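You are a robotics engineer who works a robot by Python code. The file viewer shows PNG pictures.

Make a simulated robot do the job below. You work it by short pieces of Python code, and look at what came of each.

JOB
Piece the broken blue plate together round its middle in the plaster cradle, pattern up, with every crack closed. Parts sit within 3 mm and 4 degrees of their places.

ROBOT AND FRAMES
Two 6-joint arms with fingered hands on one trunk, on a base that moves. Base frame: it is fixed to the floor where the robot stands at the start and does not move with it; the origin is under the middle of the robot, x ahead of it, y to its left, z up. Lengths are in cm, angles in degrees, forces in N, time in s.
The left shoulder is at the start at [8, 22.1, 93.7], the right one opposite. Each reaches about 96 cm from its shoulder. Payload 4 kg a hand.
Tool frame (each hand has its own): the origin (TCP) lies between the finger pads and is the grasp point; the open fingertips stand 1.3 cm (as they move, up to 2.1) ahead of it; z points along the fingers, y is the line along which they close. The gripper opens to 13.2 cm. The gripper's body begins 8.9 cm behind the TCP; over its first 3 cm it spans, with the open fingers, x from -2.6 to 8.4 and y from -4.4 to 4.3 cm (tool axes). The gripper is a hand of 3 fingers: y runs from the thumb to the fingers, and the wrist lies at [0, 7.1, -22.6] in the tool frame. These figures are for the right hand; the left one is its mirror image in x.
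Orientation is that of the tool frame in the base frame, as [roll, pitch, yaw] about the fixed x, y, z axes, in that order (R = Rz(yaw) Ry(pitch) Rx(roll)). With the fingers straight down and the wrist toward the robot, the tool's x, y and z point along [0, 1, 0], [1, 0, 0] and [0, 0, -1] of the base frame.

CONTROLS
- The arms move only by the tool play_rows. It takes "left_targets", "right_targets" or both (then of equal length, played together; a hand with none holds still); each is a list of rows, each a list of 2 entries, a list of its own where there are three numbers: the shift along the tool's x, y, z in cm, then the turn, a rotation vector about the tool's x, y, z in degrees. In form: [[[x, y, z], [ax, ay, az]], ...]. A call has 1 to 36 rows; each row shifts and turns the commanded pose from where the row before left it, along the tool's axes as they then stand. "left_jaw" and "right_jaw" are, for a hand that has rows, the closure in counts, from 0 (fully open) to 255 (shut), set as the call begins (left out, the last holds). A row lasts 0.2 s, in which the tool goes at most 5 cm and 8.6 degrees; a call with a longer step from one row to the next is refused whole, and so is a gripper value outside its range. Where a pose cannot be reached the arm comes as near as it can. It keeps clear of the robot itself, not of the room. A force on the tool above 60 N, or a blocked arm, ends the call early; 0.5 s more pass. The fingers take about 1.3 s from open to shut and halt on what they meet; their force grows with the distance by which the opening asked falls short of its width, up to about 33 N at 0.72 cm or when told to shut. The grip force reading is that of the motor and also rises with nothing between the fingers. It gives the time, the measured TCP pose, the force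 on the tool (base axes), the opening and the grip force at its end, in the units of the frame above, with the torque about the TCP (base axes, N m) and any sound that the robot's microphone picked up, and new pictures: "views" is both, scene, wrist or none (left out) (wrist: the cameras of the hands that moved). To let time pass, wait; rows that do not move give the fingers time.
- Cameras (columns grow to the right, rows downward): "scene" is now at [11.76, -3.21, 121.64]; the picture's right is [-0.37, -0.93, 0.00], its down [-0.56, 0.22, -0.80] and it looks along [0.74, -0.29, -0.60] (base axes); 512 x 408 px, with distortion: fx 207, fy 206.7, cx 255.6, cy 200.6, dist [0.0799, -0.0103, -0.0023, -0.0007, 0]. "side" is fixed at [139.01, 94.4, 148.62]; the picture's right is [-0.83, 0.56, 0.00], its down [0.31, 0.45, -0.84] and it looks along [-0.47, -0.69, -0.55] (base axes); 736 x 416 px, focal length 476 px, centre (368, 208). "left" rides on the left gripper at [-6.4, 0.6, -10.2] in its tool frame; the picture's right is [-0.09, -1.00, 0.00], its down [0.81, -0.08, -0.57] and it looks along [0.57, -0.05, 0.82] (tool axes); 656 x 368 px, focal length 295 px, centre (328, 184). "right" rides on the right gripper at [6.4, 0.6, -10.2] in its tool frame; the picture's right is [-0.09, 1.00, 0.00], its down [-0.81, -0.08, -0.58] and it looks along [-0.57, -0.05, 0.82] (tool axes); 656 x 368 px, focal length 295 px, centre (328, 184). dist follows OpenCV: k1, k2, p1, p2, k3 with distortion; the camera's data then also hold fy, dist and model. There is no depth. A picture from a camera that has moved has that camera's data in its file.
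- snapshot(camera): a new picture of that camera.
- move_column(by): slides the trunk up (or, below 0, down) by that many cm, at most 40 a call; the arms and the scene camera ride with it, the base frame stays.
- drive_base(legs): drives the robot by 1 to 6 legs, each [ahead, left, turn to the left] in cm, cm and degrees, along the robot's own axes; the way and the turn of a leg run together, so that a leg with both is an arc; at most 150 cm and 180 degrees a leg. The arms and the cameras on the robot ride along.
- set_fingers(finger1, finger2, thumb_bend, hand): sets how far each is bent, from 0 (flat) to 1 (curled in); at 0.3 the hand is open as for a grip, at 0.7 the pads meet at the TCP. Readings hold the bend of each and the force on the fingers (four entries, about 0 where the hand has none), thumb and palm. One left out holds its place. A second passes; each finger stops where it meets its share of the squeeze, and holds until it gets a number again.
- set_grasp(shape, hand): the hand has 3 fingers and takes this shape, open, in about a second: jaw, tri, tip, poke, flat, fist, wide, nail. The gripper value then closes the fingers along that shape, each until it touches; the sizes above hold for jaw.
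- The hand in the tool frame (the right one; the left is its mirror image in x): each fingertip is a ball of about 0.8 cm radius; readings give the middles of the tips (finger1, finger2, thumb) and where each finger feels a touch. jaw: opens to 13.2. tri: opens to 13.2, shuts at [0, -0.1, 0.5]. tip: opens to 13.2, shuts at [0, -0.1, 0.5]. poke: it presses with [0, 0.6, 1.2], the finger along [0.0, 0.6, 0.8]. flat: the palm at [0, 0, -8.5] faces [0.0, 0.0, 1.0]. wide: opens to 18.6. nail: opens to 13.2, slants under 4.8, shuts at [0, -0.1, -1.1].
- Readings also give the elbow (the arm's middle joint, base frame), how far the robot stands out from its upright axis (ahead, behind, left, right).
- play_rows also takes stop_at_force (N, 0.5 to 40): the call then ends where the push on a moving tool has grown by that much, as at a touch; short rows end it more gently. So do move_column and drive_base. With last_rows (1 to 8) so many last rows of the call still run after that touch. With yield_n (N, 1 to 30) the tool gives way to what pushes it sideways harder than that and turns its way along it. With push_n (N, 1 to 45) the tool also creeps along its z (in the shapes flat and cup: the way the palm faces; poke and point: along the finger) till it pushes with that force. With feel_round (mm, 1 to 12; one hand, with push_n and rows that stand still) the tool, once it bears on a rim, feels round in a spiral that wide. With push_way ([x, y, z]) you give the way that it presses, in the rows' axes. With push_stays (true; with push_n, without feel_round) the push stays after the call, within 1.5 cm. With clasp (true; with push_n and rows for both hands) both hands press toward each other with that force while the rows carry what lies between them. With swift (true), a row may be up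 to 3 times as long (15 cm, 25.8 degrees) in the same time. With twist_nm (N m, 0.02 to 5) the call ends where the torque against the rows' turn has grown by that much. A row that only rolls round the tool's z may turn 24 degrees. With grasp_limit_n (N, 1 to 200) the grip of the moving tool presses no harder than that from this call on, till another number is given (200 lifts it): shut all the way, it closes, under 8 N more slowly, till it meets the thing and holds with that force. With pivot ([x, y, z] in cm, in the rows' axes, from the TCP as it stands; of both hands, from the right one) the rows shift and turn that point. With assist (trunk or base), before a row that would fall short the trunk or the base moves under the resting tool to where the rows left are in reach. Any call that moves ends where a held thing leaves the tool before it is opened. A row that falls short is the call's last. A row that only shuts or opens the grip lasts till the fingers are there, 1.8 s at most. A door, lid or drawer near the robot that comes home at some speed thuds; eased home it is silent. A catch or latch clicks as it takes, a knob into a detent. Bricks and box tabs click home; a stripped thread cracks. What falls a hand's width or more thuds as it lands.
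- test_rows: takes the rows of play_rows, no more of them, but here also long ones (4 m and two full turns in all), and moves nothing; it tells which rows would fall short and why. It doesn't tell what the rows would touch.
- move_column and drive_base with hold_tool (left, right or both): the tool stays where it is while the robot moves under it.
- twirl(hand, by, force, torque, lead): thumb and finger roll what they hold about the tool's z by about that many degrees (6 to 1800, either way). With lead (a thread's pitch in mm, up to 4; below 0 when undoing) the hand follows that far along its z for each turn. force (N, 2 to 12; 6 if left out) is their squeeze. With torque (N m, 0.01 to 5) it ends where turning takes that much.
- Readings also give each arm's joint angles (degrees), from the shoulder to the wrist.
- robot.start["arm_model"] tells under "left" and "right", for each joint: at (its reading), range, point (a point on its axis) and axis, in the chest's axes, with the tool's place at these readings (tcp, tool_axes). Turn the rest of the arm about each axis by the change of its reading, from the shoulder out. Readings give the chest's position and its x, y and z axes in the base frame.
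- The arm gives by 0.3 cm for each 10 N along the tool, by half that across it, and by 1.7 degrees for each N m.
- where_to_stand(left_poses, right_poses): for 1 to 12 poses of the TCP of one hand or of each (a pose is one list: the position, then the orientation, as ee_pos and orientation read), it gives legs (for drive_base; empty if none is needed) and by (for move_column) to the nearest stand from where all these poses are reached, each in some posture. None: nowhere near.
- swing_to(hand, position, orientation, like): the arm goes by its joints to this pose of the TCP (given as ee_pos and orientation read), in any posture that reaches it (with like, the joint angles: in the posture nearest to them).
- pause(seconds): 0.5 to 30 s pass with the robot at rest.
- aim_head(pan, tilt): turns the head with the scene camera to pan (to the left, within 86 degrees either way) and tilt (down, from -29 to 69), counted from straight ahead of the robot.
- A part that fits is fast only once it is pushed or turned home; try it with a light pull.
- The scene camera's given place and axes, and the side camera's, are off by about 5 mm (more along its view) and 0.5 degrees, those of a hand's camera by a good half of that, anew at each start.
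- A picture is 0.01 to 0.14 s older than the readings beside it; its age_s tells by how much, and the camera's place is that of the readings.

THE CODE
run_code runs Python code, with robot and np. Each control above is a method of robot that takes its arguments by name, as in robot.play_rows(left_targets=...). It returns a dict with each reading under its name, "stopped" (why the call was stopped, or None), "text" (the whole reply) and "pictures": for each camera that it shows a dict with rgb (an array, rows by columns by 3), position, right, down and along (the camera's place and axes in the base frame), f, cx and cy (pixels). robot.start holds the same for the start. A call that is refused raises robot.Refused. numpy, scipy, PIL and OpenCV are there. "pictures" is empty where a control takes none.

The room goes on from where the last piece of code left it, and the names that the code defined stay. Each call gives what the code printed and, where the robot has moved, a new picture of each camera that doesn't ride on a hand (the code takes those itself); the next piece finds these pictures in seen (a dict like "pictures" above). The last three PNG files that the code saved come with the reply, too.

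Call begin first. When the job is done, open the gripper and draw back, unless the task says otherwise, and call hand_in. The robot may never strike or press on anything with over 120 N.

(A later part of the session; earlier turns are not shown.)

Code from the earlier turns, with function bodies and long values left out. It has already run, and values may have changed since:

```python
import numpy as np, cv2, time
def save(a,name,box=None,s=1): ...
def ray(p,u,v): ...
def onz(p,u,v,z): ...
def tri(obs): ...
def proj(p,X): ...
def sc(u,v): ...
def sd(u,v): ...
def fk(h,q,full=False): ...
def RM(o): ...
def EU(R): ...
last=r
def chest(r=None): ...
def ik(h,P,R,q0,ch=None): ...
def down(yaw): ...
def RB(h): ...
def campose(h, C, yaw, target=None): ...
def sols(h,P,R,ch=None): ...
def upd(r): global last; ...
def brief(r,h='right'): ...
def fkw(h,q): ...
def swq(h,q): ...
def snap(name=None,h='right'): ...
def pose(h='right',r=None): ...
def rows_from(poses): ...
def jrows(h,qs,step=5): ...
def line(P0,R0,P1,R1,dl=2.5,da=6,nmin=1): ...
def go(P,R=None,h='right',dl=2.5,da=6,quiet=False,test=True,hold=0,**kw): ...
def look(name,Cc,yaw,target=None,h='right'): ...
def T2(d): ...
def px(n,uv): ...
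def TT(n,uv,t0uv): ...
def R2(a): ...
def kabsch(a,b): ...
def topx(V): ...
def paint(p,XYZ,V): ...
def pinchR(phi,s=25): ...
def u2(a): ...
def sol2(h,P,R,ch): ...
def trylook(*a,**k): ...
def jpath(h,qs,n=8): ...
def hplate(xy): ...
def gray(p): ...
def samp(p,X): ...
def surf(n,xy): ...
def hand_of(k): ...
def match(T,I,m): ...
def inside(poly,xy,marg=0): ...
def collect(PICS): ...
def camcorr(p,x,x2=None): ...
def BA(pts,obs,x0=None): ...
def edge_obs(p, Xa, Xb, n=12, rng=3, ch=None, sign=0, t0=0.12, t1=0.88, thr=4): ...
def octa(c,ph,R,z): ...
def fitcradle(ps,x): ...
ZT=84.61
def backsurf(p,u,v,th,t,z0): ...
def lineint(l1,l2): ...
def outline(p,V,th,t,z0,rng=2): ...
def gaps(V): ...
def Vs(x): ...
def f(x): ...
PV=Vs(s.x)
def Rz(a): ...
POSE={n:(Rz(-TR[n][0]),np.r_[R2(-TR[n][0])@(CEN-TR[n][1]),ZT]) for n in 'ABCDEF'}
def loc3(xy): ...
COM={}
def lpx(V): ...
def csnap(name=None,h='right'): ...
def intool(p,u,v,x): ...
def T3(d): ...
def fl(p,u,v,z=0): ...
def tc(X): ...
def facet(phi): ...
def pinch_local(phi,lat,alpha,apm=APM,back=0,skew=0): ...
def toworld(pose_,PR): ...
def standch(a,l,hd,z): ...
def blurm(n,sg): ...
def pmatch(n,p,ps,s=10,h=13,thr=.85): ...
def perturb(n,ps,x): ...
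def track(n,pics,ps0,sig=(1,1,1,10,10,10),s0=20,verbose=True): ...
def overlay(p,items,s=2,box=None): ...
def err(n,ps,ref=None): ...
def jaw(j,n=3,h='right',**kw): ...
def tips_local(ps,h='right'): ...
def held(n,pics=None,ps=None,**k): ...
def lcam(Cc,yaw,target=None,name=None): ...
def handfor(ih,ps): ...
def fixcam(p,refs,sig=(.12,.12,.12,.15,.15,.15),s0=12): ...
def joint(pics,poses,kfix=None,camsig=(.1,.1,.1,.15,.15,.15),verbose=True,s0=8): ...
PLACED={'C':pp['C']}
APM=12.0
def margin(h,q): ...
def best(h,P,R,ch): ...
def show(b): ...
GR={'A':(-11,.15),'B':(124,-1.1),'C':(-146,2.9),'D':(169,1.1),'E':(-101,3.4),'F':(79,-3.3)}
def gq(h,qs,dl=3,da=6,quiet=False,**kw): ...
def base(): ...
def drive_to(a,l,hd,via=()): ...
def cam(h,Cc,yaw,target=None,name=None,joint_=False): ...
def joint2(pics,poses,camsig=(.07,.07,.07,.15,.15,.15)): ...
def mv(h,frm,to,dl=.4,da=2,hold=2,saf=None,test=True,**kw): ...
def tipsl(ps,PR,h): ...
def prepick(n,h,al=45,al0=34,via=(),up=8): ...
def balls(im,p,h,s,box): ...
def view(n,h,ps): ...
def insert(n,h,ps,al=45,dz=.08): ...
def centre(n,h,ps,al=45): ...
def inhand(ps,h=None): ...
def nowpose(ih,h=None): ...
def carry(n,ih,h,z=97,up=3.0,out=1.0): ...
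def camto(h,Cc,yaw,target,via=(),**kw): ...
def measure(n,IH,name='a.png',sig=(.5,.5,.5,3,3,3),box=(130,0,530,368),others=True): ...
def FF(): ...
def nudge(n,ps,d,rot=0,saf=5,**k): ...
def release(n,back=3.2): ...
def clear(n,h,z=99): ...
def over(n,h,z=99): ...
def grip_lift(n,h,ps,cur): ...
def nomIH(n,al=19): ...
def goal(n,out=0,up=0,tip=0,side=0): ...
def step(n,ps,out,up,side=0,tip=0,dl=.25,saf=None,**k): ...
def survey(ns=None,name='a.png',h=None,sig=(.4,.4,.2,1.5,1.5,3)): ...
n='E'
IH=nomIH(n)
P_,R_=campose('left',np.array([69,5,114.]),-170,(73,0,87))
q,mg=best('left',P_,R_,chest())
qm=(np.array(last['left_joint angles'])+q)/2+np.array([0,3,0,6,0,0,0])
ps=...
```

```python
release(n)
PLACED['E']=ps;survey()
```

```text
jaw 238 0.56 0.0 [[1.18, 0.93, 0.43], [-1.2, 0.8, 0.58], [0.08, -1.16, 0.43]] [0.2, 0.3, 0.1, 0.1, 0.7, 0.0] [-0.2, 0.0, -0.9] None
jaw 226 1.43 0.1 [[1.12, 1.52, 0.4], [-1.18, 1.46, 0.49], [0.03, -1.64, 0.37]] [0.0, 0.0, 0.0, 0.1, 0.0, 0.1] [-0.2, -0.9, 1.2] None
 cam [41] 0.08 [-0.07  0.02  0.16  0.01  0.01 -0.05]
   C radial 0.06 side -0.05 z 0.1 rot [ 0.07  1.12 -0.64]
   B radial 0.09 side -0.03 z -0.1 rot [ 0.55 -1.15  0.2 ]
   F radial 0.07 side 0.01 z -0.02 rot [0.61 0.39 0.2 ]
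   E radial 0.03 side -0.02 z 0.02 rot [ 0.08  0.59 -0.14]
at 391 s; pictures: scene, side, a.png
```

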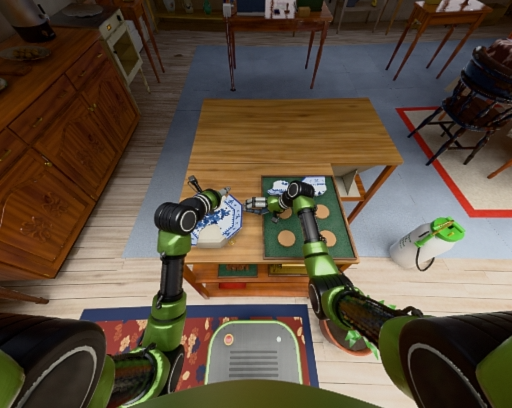

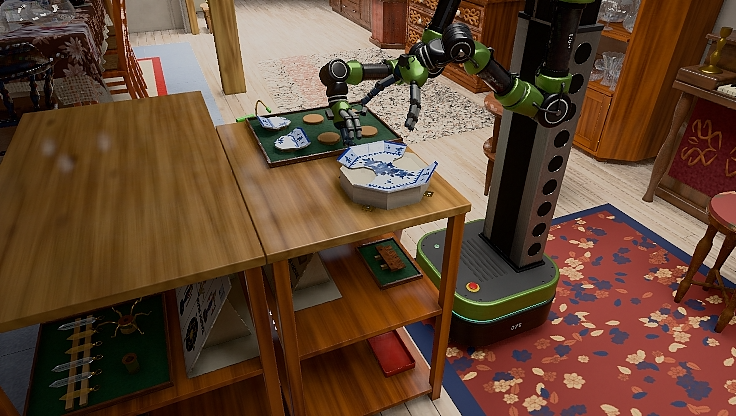

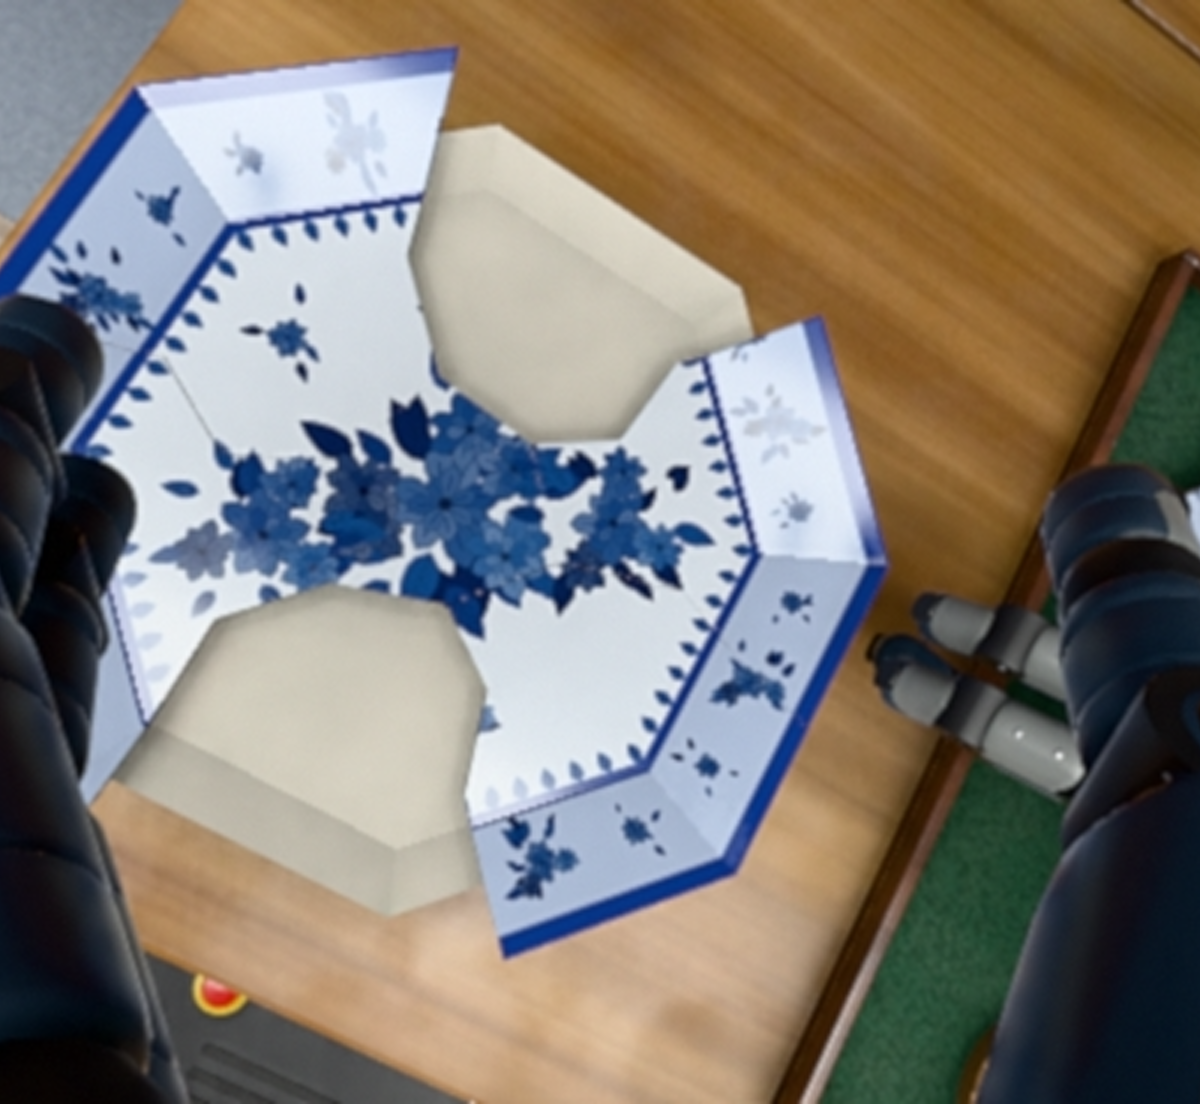

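```python
P,R=pose();go(P+[0,-1,10],R,dl=1)
def foot(a,l,hd):
    pts_=[]
    for cx,cy,a0 in [(16,17,0),(-20,17,90),(-20,-17,180),(16,-17,270)]:
        for t in np.linspace(0,90,6): pts_.append(np.array([cx,cy])+10*u2(a0+t))
    return np.array(pts_)@R2(hd).T+[a,l]
n='D';res=[]
pk=[toworld(POSE[n],pinch_local(*GR[n],45,APM)),toworld(POSE[n],pinch_local(*GR[n],19,APM)),toworld(POSE[n],pinch_local(*GR[n],45,APM,back=3)),toworld(POSE[n],pinch_local(*GR[n],25,APM,back=3))]
pk[1]=(pk[1][0]+[0,0,4],pk[1][1]);pk[3]=(pk[3][0]+[0,0,7],pk[3][1])
for hd in (20,35,50,65,80):
  a=54-3.5-foot(0,0,hd)[:,0].max()
  for l in (0,10,20):
    for z in (125,132,140):
        ch=standch(a,l,hd,z);bs=[best('right',*p_,ch) for p_ in pk];mg=min(b[1] for b in bs)
        res.append((mg,hd,round(a,1),l,z,[show(b) for b in bs],round(foot(a,l,hd)[:,1].min())))
for r_ in sorted(res,key=lambda r:-r[0])[:10]: print(r_)
```

```text
t 394.1 stopped None | pos [73.12, -11.87, 99.38] [107.3, 4.5, 167.9] F [0.0, -0.7, 0.1] w 1.43 gf 0.1 q [-5.2, 18.5, 0.0, 95.1, 32.9, -102.6, -74.4]
(np.float64(-4.565901426018542), 65, np.float64(18.4), 0, 125, [[89, 58, 36, -2, -99, 155], 'x', 'x', 'x'], -35)
(np.float64(-4.7364329638597535), 80, np.float64(21.1), 0, 125, ['x', 'x', 'x', 'x'], -33)
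(np.float64(-4.8719185827131355), 50, np.float64(17.2), 0, 125, [[68, 59, 35, -2, -98, 160], 'x', 'x', 'x'], -36)
(np.float64(-5.551202170719389), 35, np.float64(17.6), 0, 125, [[48, 62, 27, -1, -95, 165], 'x', 'x', 'x'], -35)
(np.float64(-5.900660137163576), 65, np.float64(18.4), 0, 132, ['x', 'x', 'x', 'x'], -35)
(np.float64(-6.061680425763335), 80, np.float64(21.1), 0, 132, ['x', 'x', 'x', 'x'], -33)
(np.float64(-6.191610876863486), 50, np.float64(17.2), 0, 132, ['x', 'x', 'x', 'x'], -36)
(np.float64(-6.436109101518472), 20, np.float64(19.7), 0, 125, ['x', 'x', 'x', 'x'], -33)
(np.float64(-6.835075464367052), 35, np.float64(17.6), 0, 132, ['x', 'x', 'x', 'x'], -35)
(np.float64(-7.015722243059365), 50, np.float64(17.2), 10, 125, ['x', 'x', 'x', 'x'], -26)
at 394 s; pictures: scene, side
```

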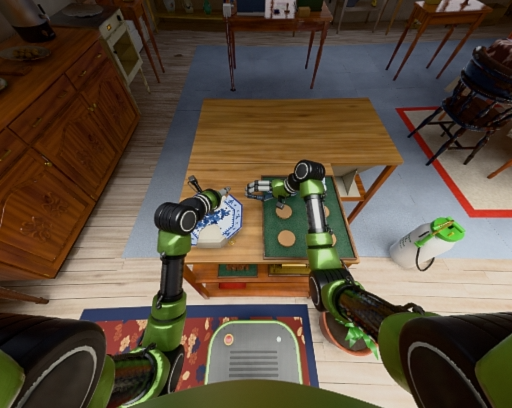

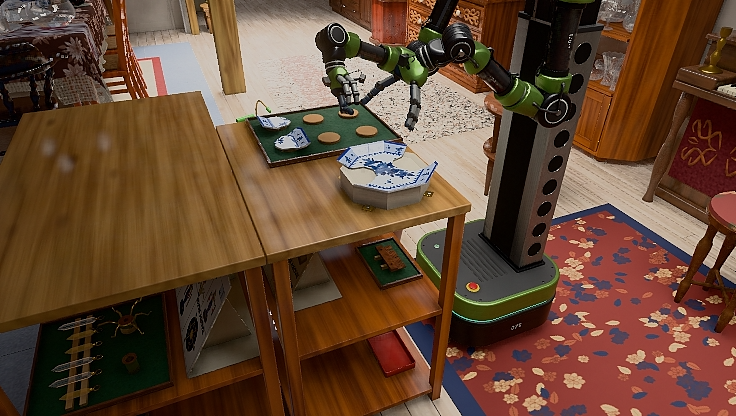

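```python
v6=PV['D'][6];ax=88.;e0,e1=PV['D'][2],PV['D'][3]
t_=np.linalg.solve(np.c_[u2(ax),e0-e1],e0-v6)[0];mid_=v6+u2(ax)*t_/2;print('width',t_,mid_,COM['D'])
def toplocal(up=0):
    y=np.r_[u2(ax),0];z=np.array([0,0,-1.]);return np.r_[mid_,-.3+.5+up],np.stack([np.cross(y,z),y,z],1)
padE=POSE['E'][0]@loc3(COM['E'])+POSE['E'][1];print('pad',padE)
def Dat(rot):
    R_=Rz(rot)@POSE['D'][0];return R_,np.r_[padE[:2],ZT]-R_@np.r_[COM['D'],0]
for stn in [(24,0,0,132),(24,0,0,137),(24,-3,-8,135)]:
    ch=standch(*stn);print(stn)
    print('  top pick',[show(best('right',*toworld(POSE['D'],toplocal(u)),ch)) for u in (0,8)])
    for rot in (0,-45,-80,-90,-100):
        print('  ',rot,[show(best('right',*toworld(Dat(rot),toplocal(u)),ch)) for u in (0,8)],'pinch',show(best('right',*toworld(Dat(rot),pinch_local(*GR['D'],45,APM)),ch)))
```

```text
width 8.973871559775473 [-7.89  0.94] [-8.69  0.49]
pad [ 67.96 -42.68  84.61]
(24, 0, 0, 132)
  top pick [[14, 37, 64, 40, -114, 79], 'x']
   0 ['x', 'x'] pinch [7, 32, 72, -1, -109, 171]
   -45 [[19, 6, 112, 39, -102, 120], [19, 11, 120, 42, -112, 129]] pinch [18, 29, 77, 2, -111, -154]
   -80 [[15, 1, 118, 21, -85, 150], [15, 7, 126, 22, -98, 155]] pinch [26, 21, 91, 4, -114, -125]
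   -90 [[13, 0, 119, 14, -81, 160], [13, 6, 127, 14, -95, 164]] pinch x
   -100 [[11, -1, 119, 7, -80, 171], 'x'] pinch x
(24, 0, 0, 137)
  top pick [[14, 37, 57, 38, -108, 73], 'x']
   0 ['x', 'x'] pinch [7, 31, 65, -1, -102, 171]
   -45 [[19, 3, 106, 38, -95, 114], [19, 7, 115, 40, -106, 123]] pinch [18, 28, 70, 2, -103, -154]
   -80 [[15, -2, 112, 22, -77, 147], [15, 3, 121, 21, -89, 152]] pinch [26, 19, 84, 4, -107, -126]
   -90 [[13, -3, 113, 15, -73, 158], [13, 2, 122, 14, -87, 161]] pinch [27, 16, 89, 4, -107, -117]
   -100 [[11, -3, 113, 7, -71, 169], [11, 2, 123, 7, -85, 171]] pinch [29, 12, 94, 5, -108, -108]
(24, -3, -8, 135)
  top pick [[2, 42, 51, 39, -105, 76], [2, 43, 63, 42, -115, 85]]
   0 ['x', 'x'] pinch x
   -45 [[5, 7, 105, 37, -94, 121], [5, 12, 114, 38, -104, 129]] pinch [6, 32, 67, 3, -104, -149]
   -80 [[0, 2, 111, 18, -77, 154], [0, 7, 119, 17, -90, 158]] pinch [12, 22, 84, 4, -108, -120]
   -90 [[-2, 2, 111, 10, -75, 165], [-2, 7, 120, 10, -88, 167]] pinch [13, 18, 89, 5, -109, -111]
   -100 ['x', 'x'] pinch [14, 14, 94, 5, -110, -102]
at 394 s; pictures: none, as the robot has not moved
```

```python
upd(robot.move_column(by=3))
drive_to(24,0,0)
brief(last);brief(last,'left')
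P,R=toworld(POSE['D'],toplocal(6));q,mg=best('right',P,R,chest());print(q,mg)
Pm,Rm=np.array([78,-32,101.]),pinchR(180,35);qm,mg=best('right',Pm,Rm,chest());print(qm,mg)
jpath('right',[last['right_joint angles'],qm,q],5)
```

```text
[[7.8, 0.1, 0.0], [0.0, 0.0, 0.4]]
base [ 23.71  -4.38 -10.2 ] [24.1  0. ] 0.36701467904980767 None
t 397.1 stopped None | pos [80.84, -12.91, 102.51] [107.2, 4.6, 168.3] F [0.3, -0.4, 0.1] w 1.43 gf 0.1 q [-5.2, 18.5, 0.0, 95.2, 32.9, -102.7, -74.3]
t 397.1 stopped None | pos [78.97, 2.04, 105.47] [-167.7, 39.6, -156.8] F [-0.8, 1.1, -0.2] w 13.12 gf 0.1 q [-7.1, -6.7, 0.0, 136.5, 21.5, -71.1, 115.3]
[  14.66   38.06    0.     59.59   38.94 -111.51   75.93] 3.486416072614091
[  -2.94    4.34    0.    121.84    2.05 -111.43   -6.48] 3.5719952863131113
  tcp [ 81. -13. 102.] elb [ 43. -29. 105.] wr [ 76. -32. 116.]
  tcp [ 81. -15. 101.] elb [ 41. -29. 105.] wr [ 73. -32. 116.]
  tcp [ 81. -19. 100.] elb [ 39. -29. 104.] wr [ 71. -32. 117.]
  tcp [ 81. -23. 100.] elb [ 38. -28. 103.] wr [ 69. -32. 118.]
  tcp [ 80. -27. 100.] elb [ 36. -28. 103.] wr [ 66. -32. 119.]
  tcp [ 78. -32. 101.] elb [ 34. -28. 103.] wr [ 64. -32. 120.]
  tcp [ 78. -32. 101.] elb [ 34. -28. 103.] wr [ 64. -32. 120.]
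  tcp [ 81. -35.  98.] elb [ 38. -29. 104.] wr [ 69. -35. 118.]
  tcp [ 84. -39.  95.] elb [ 42. -31. 105.] wr [ 74. -39. 116.]
  tcp [ 84. -42.  92.] elb [ 46. -33. 107.] wr [ 77. -44. 115.]
  tcp [ 84. -44.  91.] elb [ 49. -36. 110.] wr [ 80. -48. 114.]
  tcp [ 82. -46.  91.] elb [ 51. -38. 112.] wr [ 82. -53. 113.]
at 397 s; pictures: scene, side
```

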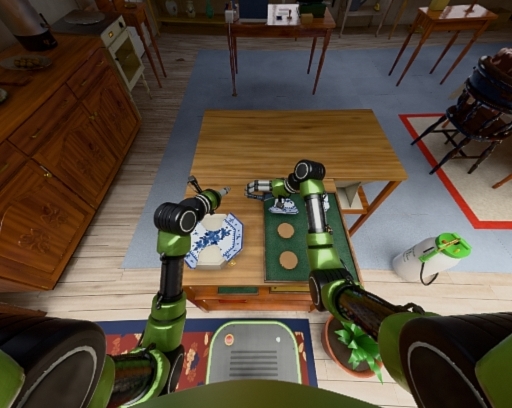

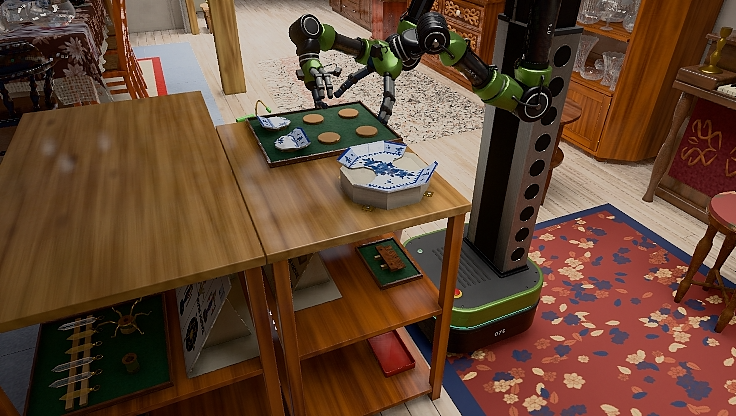

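```python
gq('right',[qm,q]);jaw(35,n=4);go(P,R,hold=3)
p=csnap();psD=track('D',[p],POSE['D'],sig=(.4,.4,.15,.3,.3,1))
save(balls(overlay(p,[('D',psD,(255,0,0))],2).copy(),p,'right',2,(0,0)),'a.png')
```

```text
t 404.9 stopped None | pos [82.58, -45.85, 90.89] [179.9, 0.4, -0.8] F [-0.2, 0.0, 1.1] w 1.43 gf 0.1 q [14.6, 37.8, 0.0, 60.1, 38.9, -111.6, 76.3]
jaw 35 11.29 0.0 [[1.19, 6.48, 0.52], [-1.13, 6.44, 0.49], [-0.07, -6.6, 0.43]] [0.1, 0.0, 0.0, 0.1, 0.0, 0.1] [-0.6, -0.2, -0.2] None
t 407.5 stopped None | pos [82.36, -45.81, 90.75] [-179.7, -0.1, -0.9] F [-0.1, 0.6, -0.7] w 11.29 gf 0.0 q [14.9, 37.2, 0.0, 60.9, 39.4, -111.7, 76.1]
 track D pts [16] med px 0.05 dx [ 0.05  0.01 -0.11 -0.   -0.21  0.07]
at 408 s; pictures: scene, side, a.png
```

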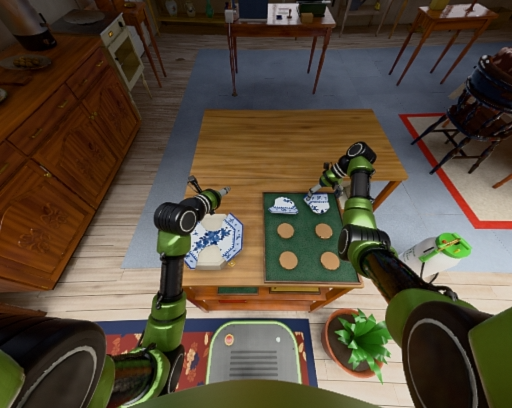

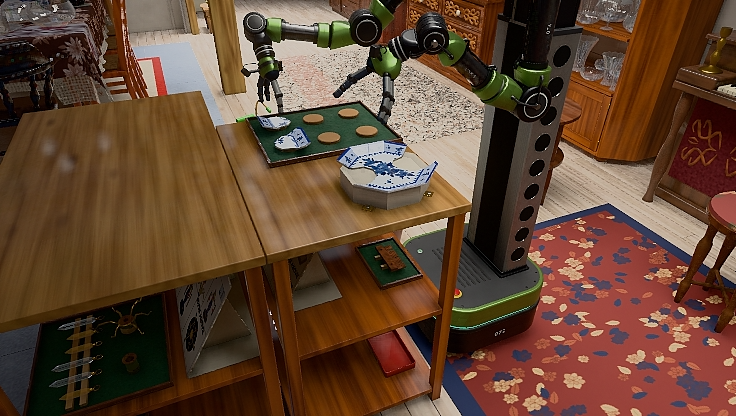

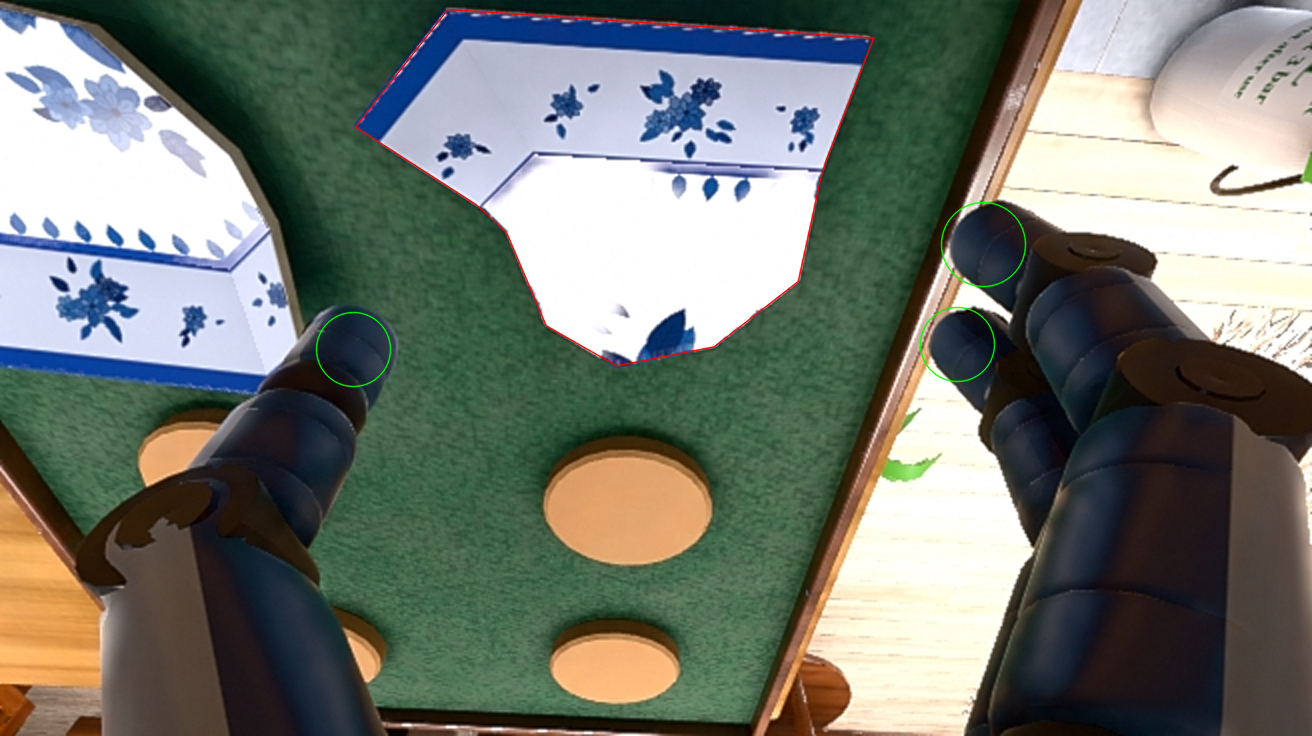

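```python
ring=np.array([onz(p,u/2-.25,v/2-.25,84.11) for u,v in [(545,507),(711,507),(628,450),(628,565)]]);print(ring,ring.mean(0))
psD=(psD[0],psD[1]+[0,0,.08])
cur=pose();cur=mv('right',cur,toworld(psD,toplocal(2.2)),dl=.8)
cur=mv('right',cur,toworld(psD,toplocal(0)),dl=.4,saf=3)
p=csnap();ps=track('D',[p],psD,sig=(.3,.3,.2,.3,.3,1),s0=10)
P,R=pose();T=np.array(last['right_fingertips'])@R.T+P;print('tips local',(T-ps[1])@ps[0],v6)
save(balls(overlay(p,[('D',ps,(255,0,0))],2).copy(),p,'right',2,(0,0)),'a.png')
```

```text
[[ 70.2  -39.82  84.11]
 [ 69.53 -46.77  84.11]
 [ 73.09 -43.72  84.11]
 [ 65.99 -42.79  84.11]] [ 69.7  -43.27  84.11]
 mv [82.48, -45.84, 87.17] F [-0.25, -0.22, -0.51] fing [0.0, 0.0, 0.0, 0.0, 0.1, 0.0] None
 mv [82.39, -46.05, 84.87] F [-0.49, -0.03, 0.17] fing [0.0, 0.1, 0.0, 0.1, 0.1, 0.0] None
 track D pts [29] med px 0.1 dx [-0.06 -0.11  0.03 -0.08 -0.15 -0.04]
tips local [[-8.97  7.57 -0.25]
 [-6.66  7.47 -0.22]
 [-8.09 -5.54 -0.19]] [-8.05 -3.54]
at 411 s; pictures: scene, side, a.png
```

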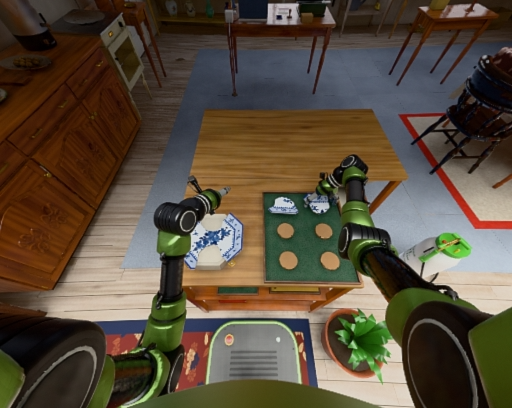

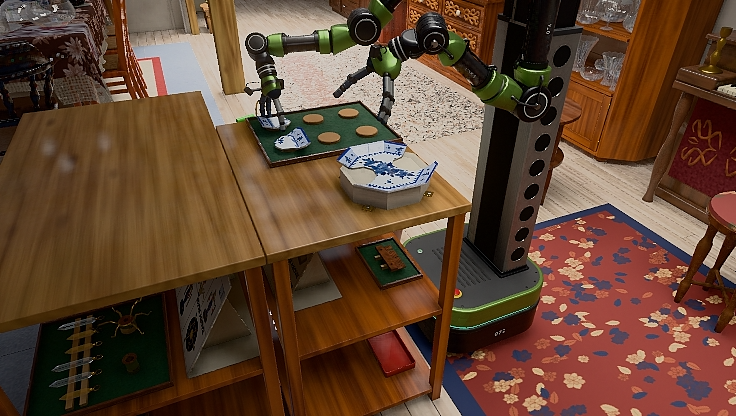

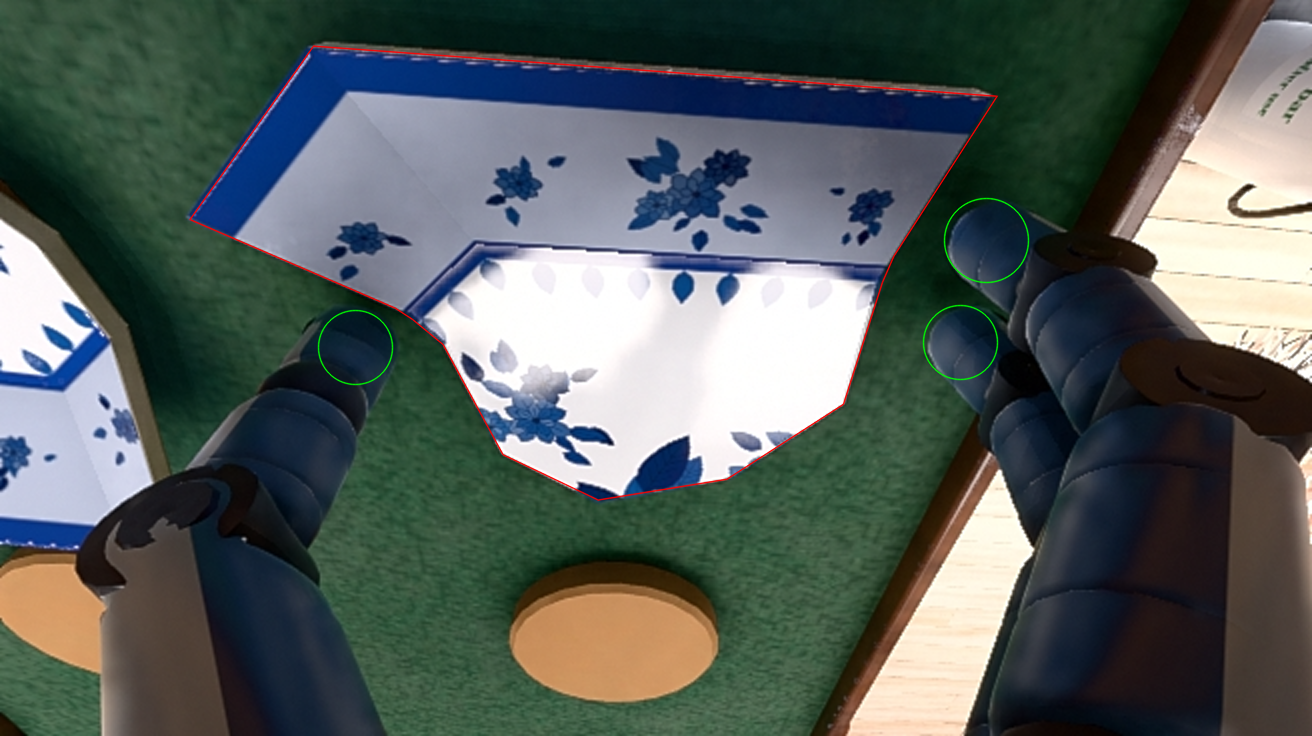

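```python
padE=np.array([69.6,-43.3,84.11])
cur=pose();cur=mv('right',cur,(cur[0]+ps[0]@np.array([.22,0,-.08]),cur[1]),dl=.2,saf=3)
jaw(66,n=3,grasp_limit_n=5)
jaw(255,n=6,grasp_limit_n=6);print(last.get('right_touch'))
p=csnap();ps=track('D',[p],ps,sig=(.5,.5,.1,1,1,6),s0=16);a=overlay(p,[('D',ps,(255,0,0))],2,(60,0,600,280))
ff=last['right_finger forces']
if ff[4]>3 and min(ff[:2])>.8:
    cur=mv('right',cur,(cur[0]+[0,0,.4],cur[1]),dl=.15,hold=4,grasp_limit_n=10)
    p=csnap();ps2=track('D',[p],(ps[0],ps[1]+[0,0,.4]),sig=(.5,.5,.5,4,4,4),s0=14);a=np.vstack([a,overlay(p,[('D',ps2,(255,0,0))],2,(60,0,600,280))])
save(a,'a.png')
```

```text
mv [82.16, -46.14, 84.96] F [-0.22, -0.32, 0.07] fing [0.1, 0.0, 0.1, 0.0, 0.0, 0.0] None
jaw 66 9.9 0.1 [[1.19, 5.51, 0.5], [-1.14, 5.73, 0.55], [-0.03, -5.74, 0.52]] [0.1, 0.0, 0.0, 0.0, 0.1, 0.0] [-0.1, -0.9, 0.7] None
jaw 255 8.39 6.0 [[1.2, 4.94, 0.51], [-1.19, 4.62, 0.43], [0.1, -5.3, 0.4]] [2.7, 3.0, 0.0, 0.0, 5.6, 0.1] [-0.9, -0.2, 0.4] None
[[1.34, 4.46, 0.5], [-1.01, 3.93, 0.47], [0.23, -4.71, 0.4]]
 track D pts [28] med px 0.08 dx [ 0.16  0.14 -0.08  0.15  0.21 -1.13]
 mv [82.16, -45.95, 85.28] F [0.19, 0.16, -1.03] fing [4.5, 5.3, 0.1, 0.0, 9.7, 0.0] None
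 track D pts [24] med px 0.08 dx [ 0.07  0.07  0.03 -0.14  1.91  0.03]
at 417 s; pictures: scene, side, a.png
```

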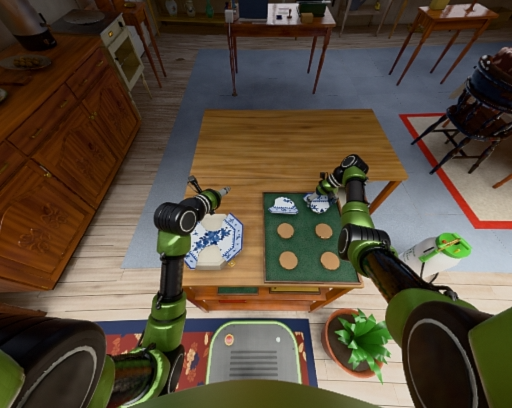

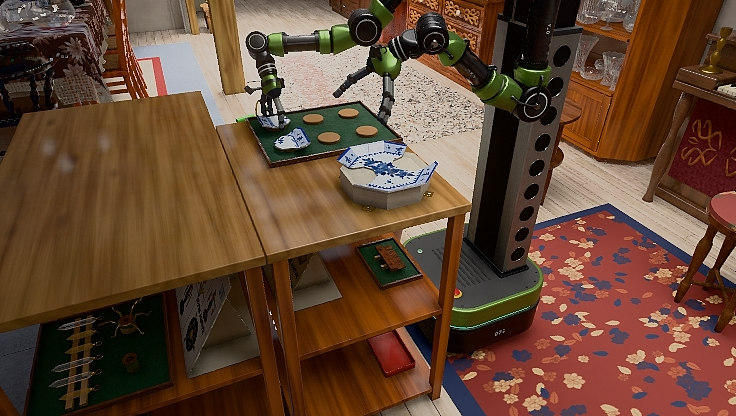

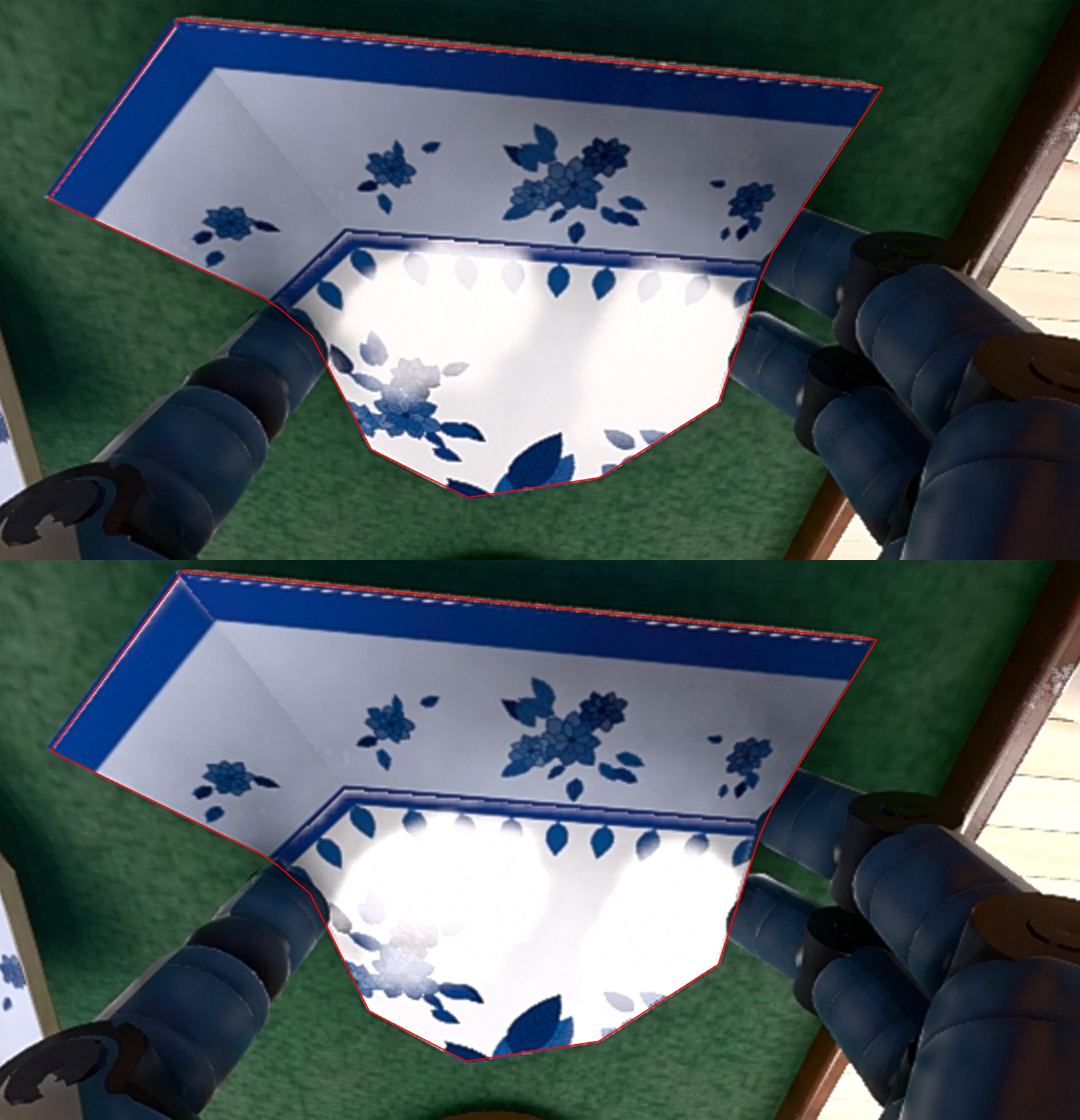

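```python
ih=inhand(ps2,'right')
def Dat(rot,up=0):
    R_=Rz(rot)@POSE['D'][0];return R_,np.r_[padE[:2],ZT+up]-R_@np.r_[COM['D']*(1-1.1/8.7),0]
cur=mv('right',cur,(cur[0]+[0,0,.7],cur[1]),dl=.3,hold=3)
p=csnap();ps2=track('D',[p],nowpose(ih,'right'),sig=(.5,.5,.5,4,4,4),s0=12);ih=inhand(ps2,'right');cur=pose()
cur=mv('right',cur,handfor(ih,Dat(-85,1.0)),dl=.7,da=3,hold=3)
p=csnap();ps2=track('D',[p],nowpose(ih,'right'),sig=(.5,.5,.5,4,4,4),s0=12);print(err('D',ps2,Dat(-85)));brief(last)
save(overlay(p,[('D',ps2,(255,0,0))]),'a.png')
```

```text
mv [82.16, -45.88, 85.91] F [-0.14, 0.16, -1.17] fing [4.5, 5.3, 0.0, 0.0, 9.6, 0.0] None
 track D pts [28] med px 0.09 dx [-0.14  0.01  0.06  0.02 -0.02 -0.03]
 mv [68.88, -43.58, 85.8] F [-0.12, 0.0, -1.12] fing [4.5, 5.2, 0.0, 0.1, 9.6, 0.0] None
 track D pts [38] med px 0.09 dx [ 0.03 -0.02  0.01  0.11  0.22 -0.2 ]
(array([-0.16, -0.05,  0.98]), array([ 0.08, -0.48, -0.29]))
t 424.7 stopped None | pos [68.88, -43.58, 85.8] [-179.9, -1.8, -84.4] F [0.9, 0.3, -0.9] w 8.32 gf 9.1 q [14.9, -0.1, 0.0, 106.3, 19.2, -70.7, 147.8]
at 425 s; pictures: scene, side, a.png
```

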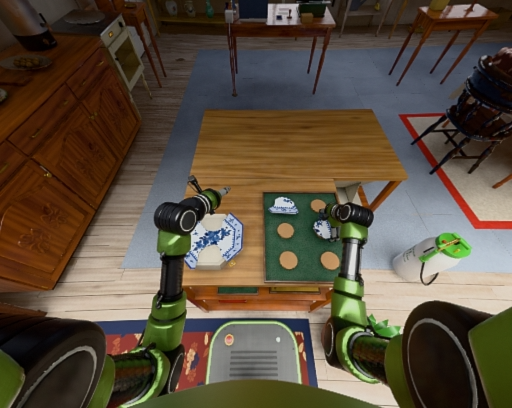

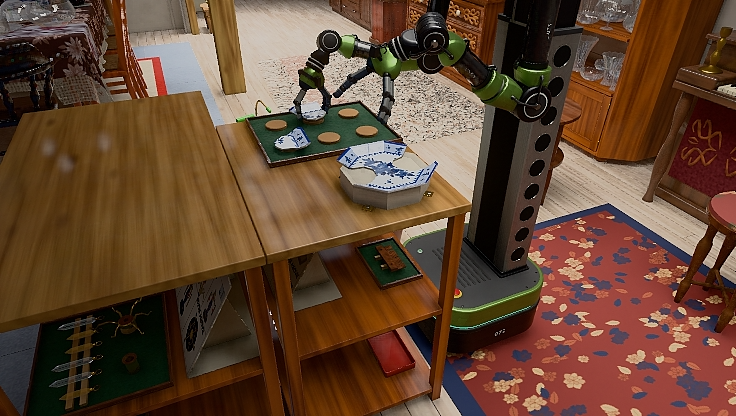

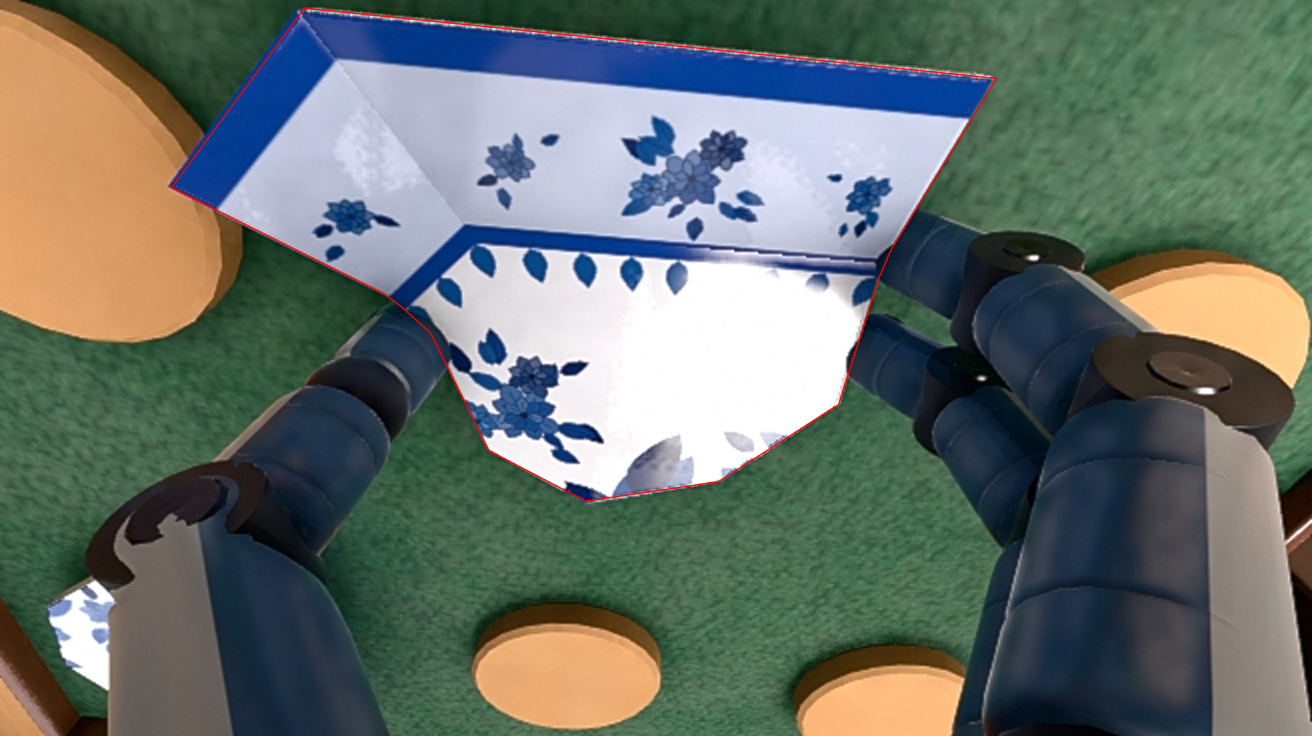

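```python
ih=inhand(ps2,'right');cur=pose()
cur=mv('right',cur,handfor(ih,Dat(-96,.6)),dl=.3,da=3)
cur=mv('right',cur,handfor(ih,Dat(-96,.08)),dl=.15,hold=4,saf=4)
for i in range(4):
    if FF()[2]>-.1: break
    cur=mv('right',cur,(cur[0]+[0,0,-.08],cur[1]),dl=.15,hold=4,saf=4)
if FF()[2]>-.3:
    jaw(70,n=3);jaw(38,n=3)
    cur=mv('right',cur,(cur[0]+[0,0,6],cur[1]),dl=.6,hold=3)
p=csnap();ps2=track('D',[p],Dat(-96),sig=(.6,.6,.15,.5,.5,4),s0=16);print(err('D',ps2,Dat(-96)))
save(overlay(p,[('D',ps2,(255,0,0))]),'a.png')
```

```text
mv [68.73, -43.09, 85.35] F [0.17, -0.12, -1.27] fing [4.5, 5.3, 0.0, 0.1, 9.6, 0.0] None
 mv [68.78, -42.97, 84.84] F [-0.14, 0.23, -0.94] fing [4.5, 5.2, 0.0, 0.0, 9.7, 0.0] None
 mv [68.8, -43.13, 84.8] F [0.14, -0.44, -1.22] fing [4.5, 5.2, 0.0, 0.0, 9.6, 0.0] None
 mv [68.78, -43.1, 84.71] F [0.05, 0.21, 0.14] fing [4.4, 5.3, 0.1, 0.0, 9.8, 0.0] None
jaw 70 9.73 0.0 [[1.17, 5.63, 0.62], [-1.16, 5.53, 0.53], [0.03, -5.8, 0.41]] [0.1, 0.0, 0.0, 0.0, 0.0, 0.1] [-0.1, 0.0, -0.9] None
jaw 38 11.33 0.1 [[1.18, 6.29, 0.61], [-1.2, 6.42, 0.46], [-0.04, -6.48, 0.37]] [0.0, 0.1, 0.0, 0.0, 0.0, 0.0] [-0.5, -0.1, -0.6] None
 mv [68.68, -42.99, 90.61] F [0.12, 0.4, 0.23] fing [0.0, 0.1, 0.0, 0.1, 0.1, 0.0] None
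 track D pts [40] med px 0.04 dx [ 0.03  0.22 -0.16 -0.12  0.    0.15]
(array([ 0.22, -0.01, -0.16]), array([-0.01,  0.12,  0.15]))
at 436 s; pictures: scene, side, a.png
```

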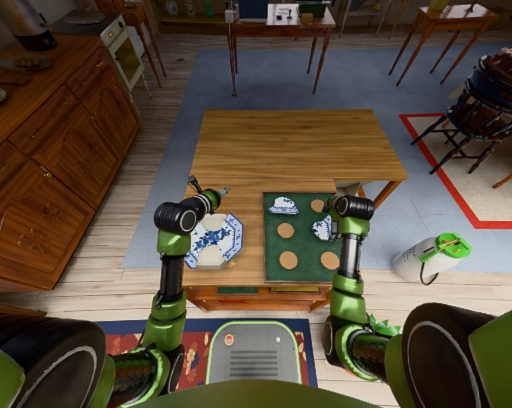

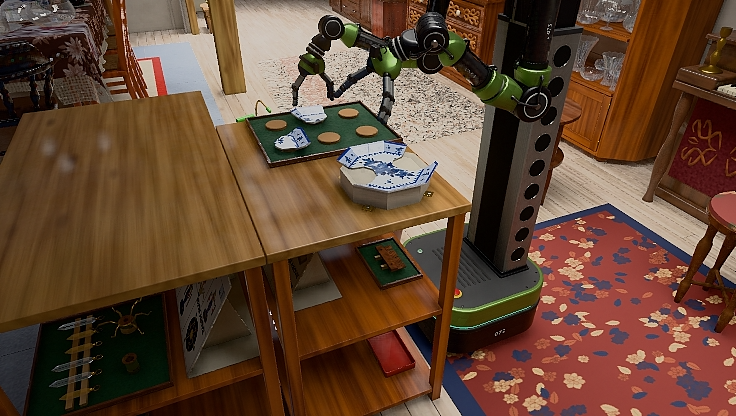

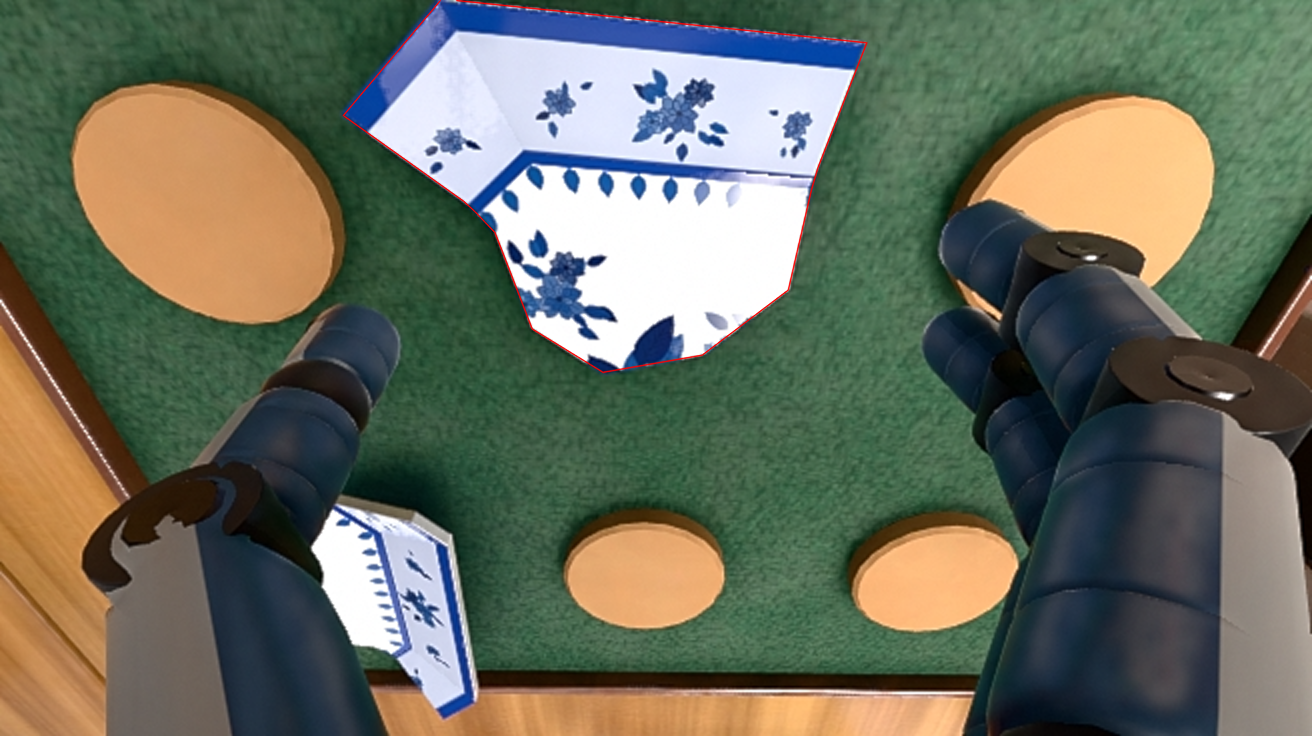

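```python
upd(robot.pause(seconds=.5));brief(last);brief(last,'left');print(base(),chest()[0])
p=csnap();ps2=track('D',[p],ps2,sig=(.4,.4,.1,.3,.3,2),s0=10)
POSE['D']=(ps2[0],np.r_[ps2[1][:2],ZT]);n='D';H='right';K='left'
for al,bk,up in [(45,0,0),(45,3,.4),(30,3,7),(22,3,11),(19,0,4),(19,0,11)]:
    P,R=toworld(POSE[n],pinch_local(*GR[n],al,APM,back=bk));print(al,bk,up,(P+[0,0,up]),show(best('right',P+[0,0,up],R,chest())))
for stn in [(24,0,0,140),(16,0,0,140),(10,0,0,140),(5,0,0,140)]:
    print(stn,[show(best('right',*handfor(nomIH('D'),goal('D',1,u)),standch(*stn))) for u in (0,9)])
```

```text
t 436.6 stopped None | pos [68.69, -43.0, 90.62] [-180.0, -2.6, -94.9] F [0.4, 0.3, 0.5] w 11.33 gf 0.1 q [12.1, 0.5, 0.0, 113.9, 9.5, -75.4, 162.4]
t 436.6 stopped None | pos [79.17, 1.94, 105.47] [-167.6, 39.4, -156.7] F [-0.6, 0.7, -0.6] w 13.12 gf 0.1 q [-7.1, -6.6, 0.0, 136.4, 21.5, -71.2, 115.2]
[ 23.72  -4.38 -10.2 ] [ 24.01  -4.24 139.9 ]
 track D pts [41] med px 0.04 dx [ 0.01 -0.    0.   -0.01  0.   -0.  ]
45 0 0 [ 68.53 -47.67  85.88] [29, 17, 83, 4, -102, -113]
45 3 0.4 [ 67.83 -50.26  87.62] [31, 19, 83, 4, -104, -116]
30 3 7 [ 67.81 -50.33  94.14] [36, 24, 81, 18, -114, -116]
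22 3 11 [ 67.8  -50.37  98.09] x
19 0 4 [ 68.5  -47.79  89.73] [37, 24, 68, 27, -107, -118]
19 0 11 [ 68.5  -47.79  96.73] x
(24, 0, 0, 140) [[-81, 2, 94, -30, -91, 79], [-81, 3, 108, -31, -103, 72]]
(16, 0, 0, 140) [[-70, 5, 91, -29, -85, 70], [-70, 6, 104, -29, -98, 63]]
(10, 0, 0, 140) [[-63, 8, 86, -28, -80, 64], [-63, 10, 99, -27, -93, 57]]
(5, 0, 0, 140) [[-57, 12, 81, -26, -77, 60], [-57, 13, 94, -26, -90, 53]]
at 437 s; pictures: scene, side
```

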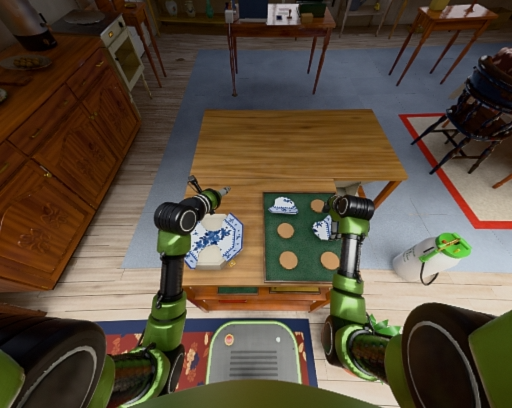

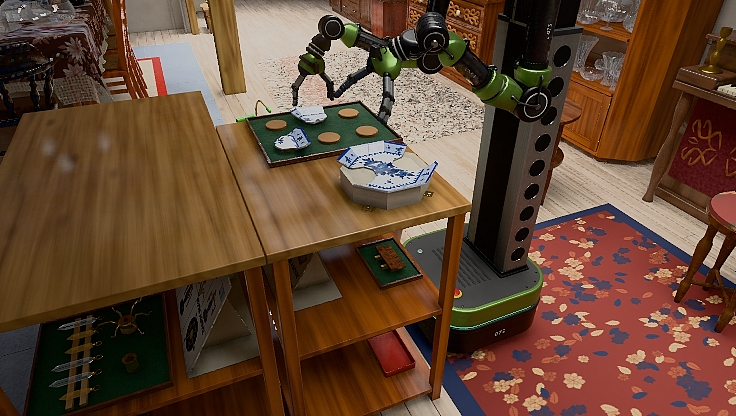

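```python
upd(robot.move_column(by=4))
go(pose()[0]+[0,0,5],pose()[1],quiet=True);jaw(226,n=5)
P1,R1=toworld(POSE[n],pinch_local(*GR[n],30,APM,back=3));q,mg=best('right',P1+[0,0,8],R1,chest());print(q,mg)
qm=np.array([22,10,0,108,8,-98,0.])
jpath('right',[last['right_joint angles'],qm,q],5)
```

```text
jaw 226 1.53 0.1 [[1.2, 1.53, 0.41], [-1.14, 1.55, 0.49], [0.0, -1.6, 0.44]] [0.1, 0.1, 0.1, 0.0, 0.1, 0.0] [-0.1, 0.3, -0.9] None
[  36.42   23.35    0.     75.97   17.76 -109.21 -117.29] 5.790972021414561
  tcp [ 69. -43. 100.] elb [ 33. -30. 107.] wr [ 62. -41. 122.]
  tcp [ 68. -49. 100.] elb [ 34. -30. 107.] wr [ 62. -43. 122.]
  tcp [ 70. -55. 101.] elb [ 35. -31. 107.] wr [ 63. -45. 121.]
  tcp [ 73. -57. 102.] elb [ 35. -31. 107.] wr [ 63. -46. 121.]
  tcp [ 76. -58. 103.] elb [ 36. -32. 107.] wr [ 63. -48. 121.]
  tcp [ 78. -56. 103.] elb [ 36. -33. 107.] wr [ 63. -50. 120.]
  tcp [ 78. -56. 103.] elb [ 36. -33. 107.] wr [ 63. -50. 120.]
  tcp [ 79. -54. 100.] elb [ 37. -34. 108.] wr [ 64. -53. 119.]
  tcp [ 78. -53.  98.] elb [ 38. -36. 109.] wr [ 64. -56. 117.]
  tcp [ 76. -51.  96.] elb [ 39. -37. 109.] wr [ 65. -60. 115.]
  tcp [ 72. -50.  95.] elb [ 40. -39. 110.] wr [ 64. -63. 114.]
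  tcp [ 68. -50.  95.] elb [ 40. -41. 111.] wr [ 64. -66. 113.]
at 442 s; pictures: scene, side
```

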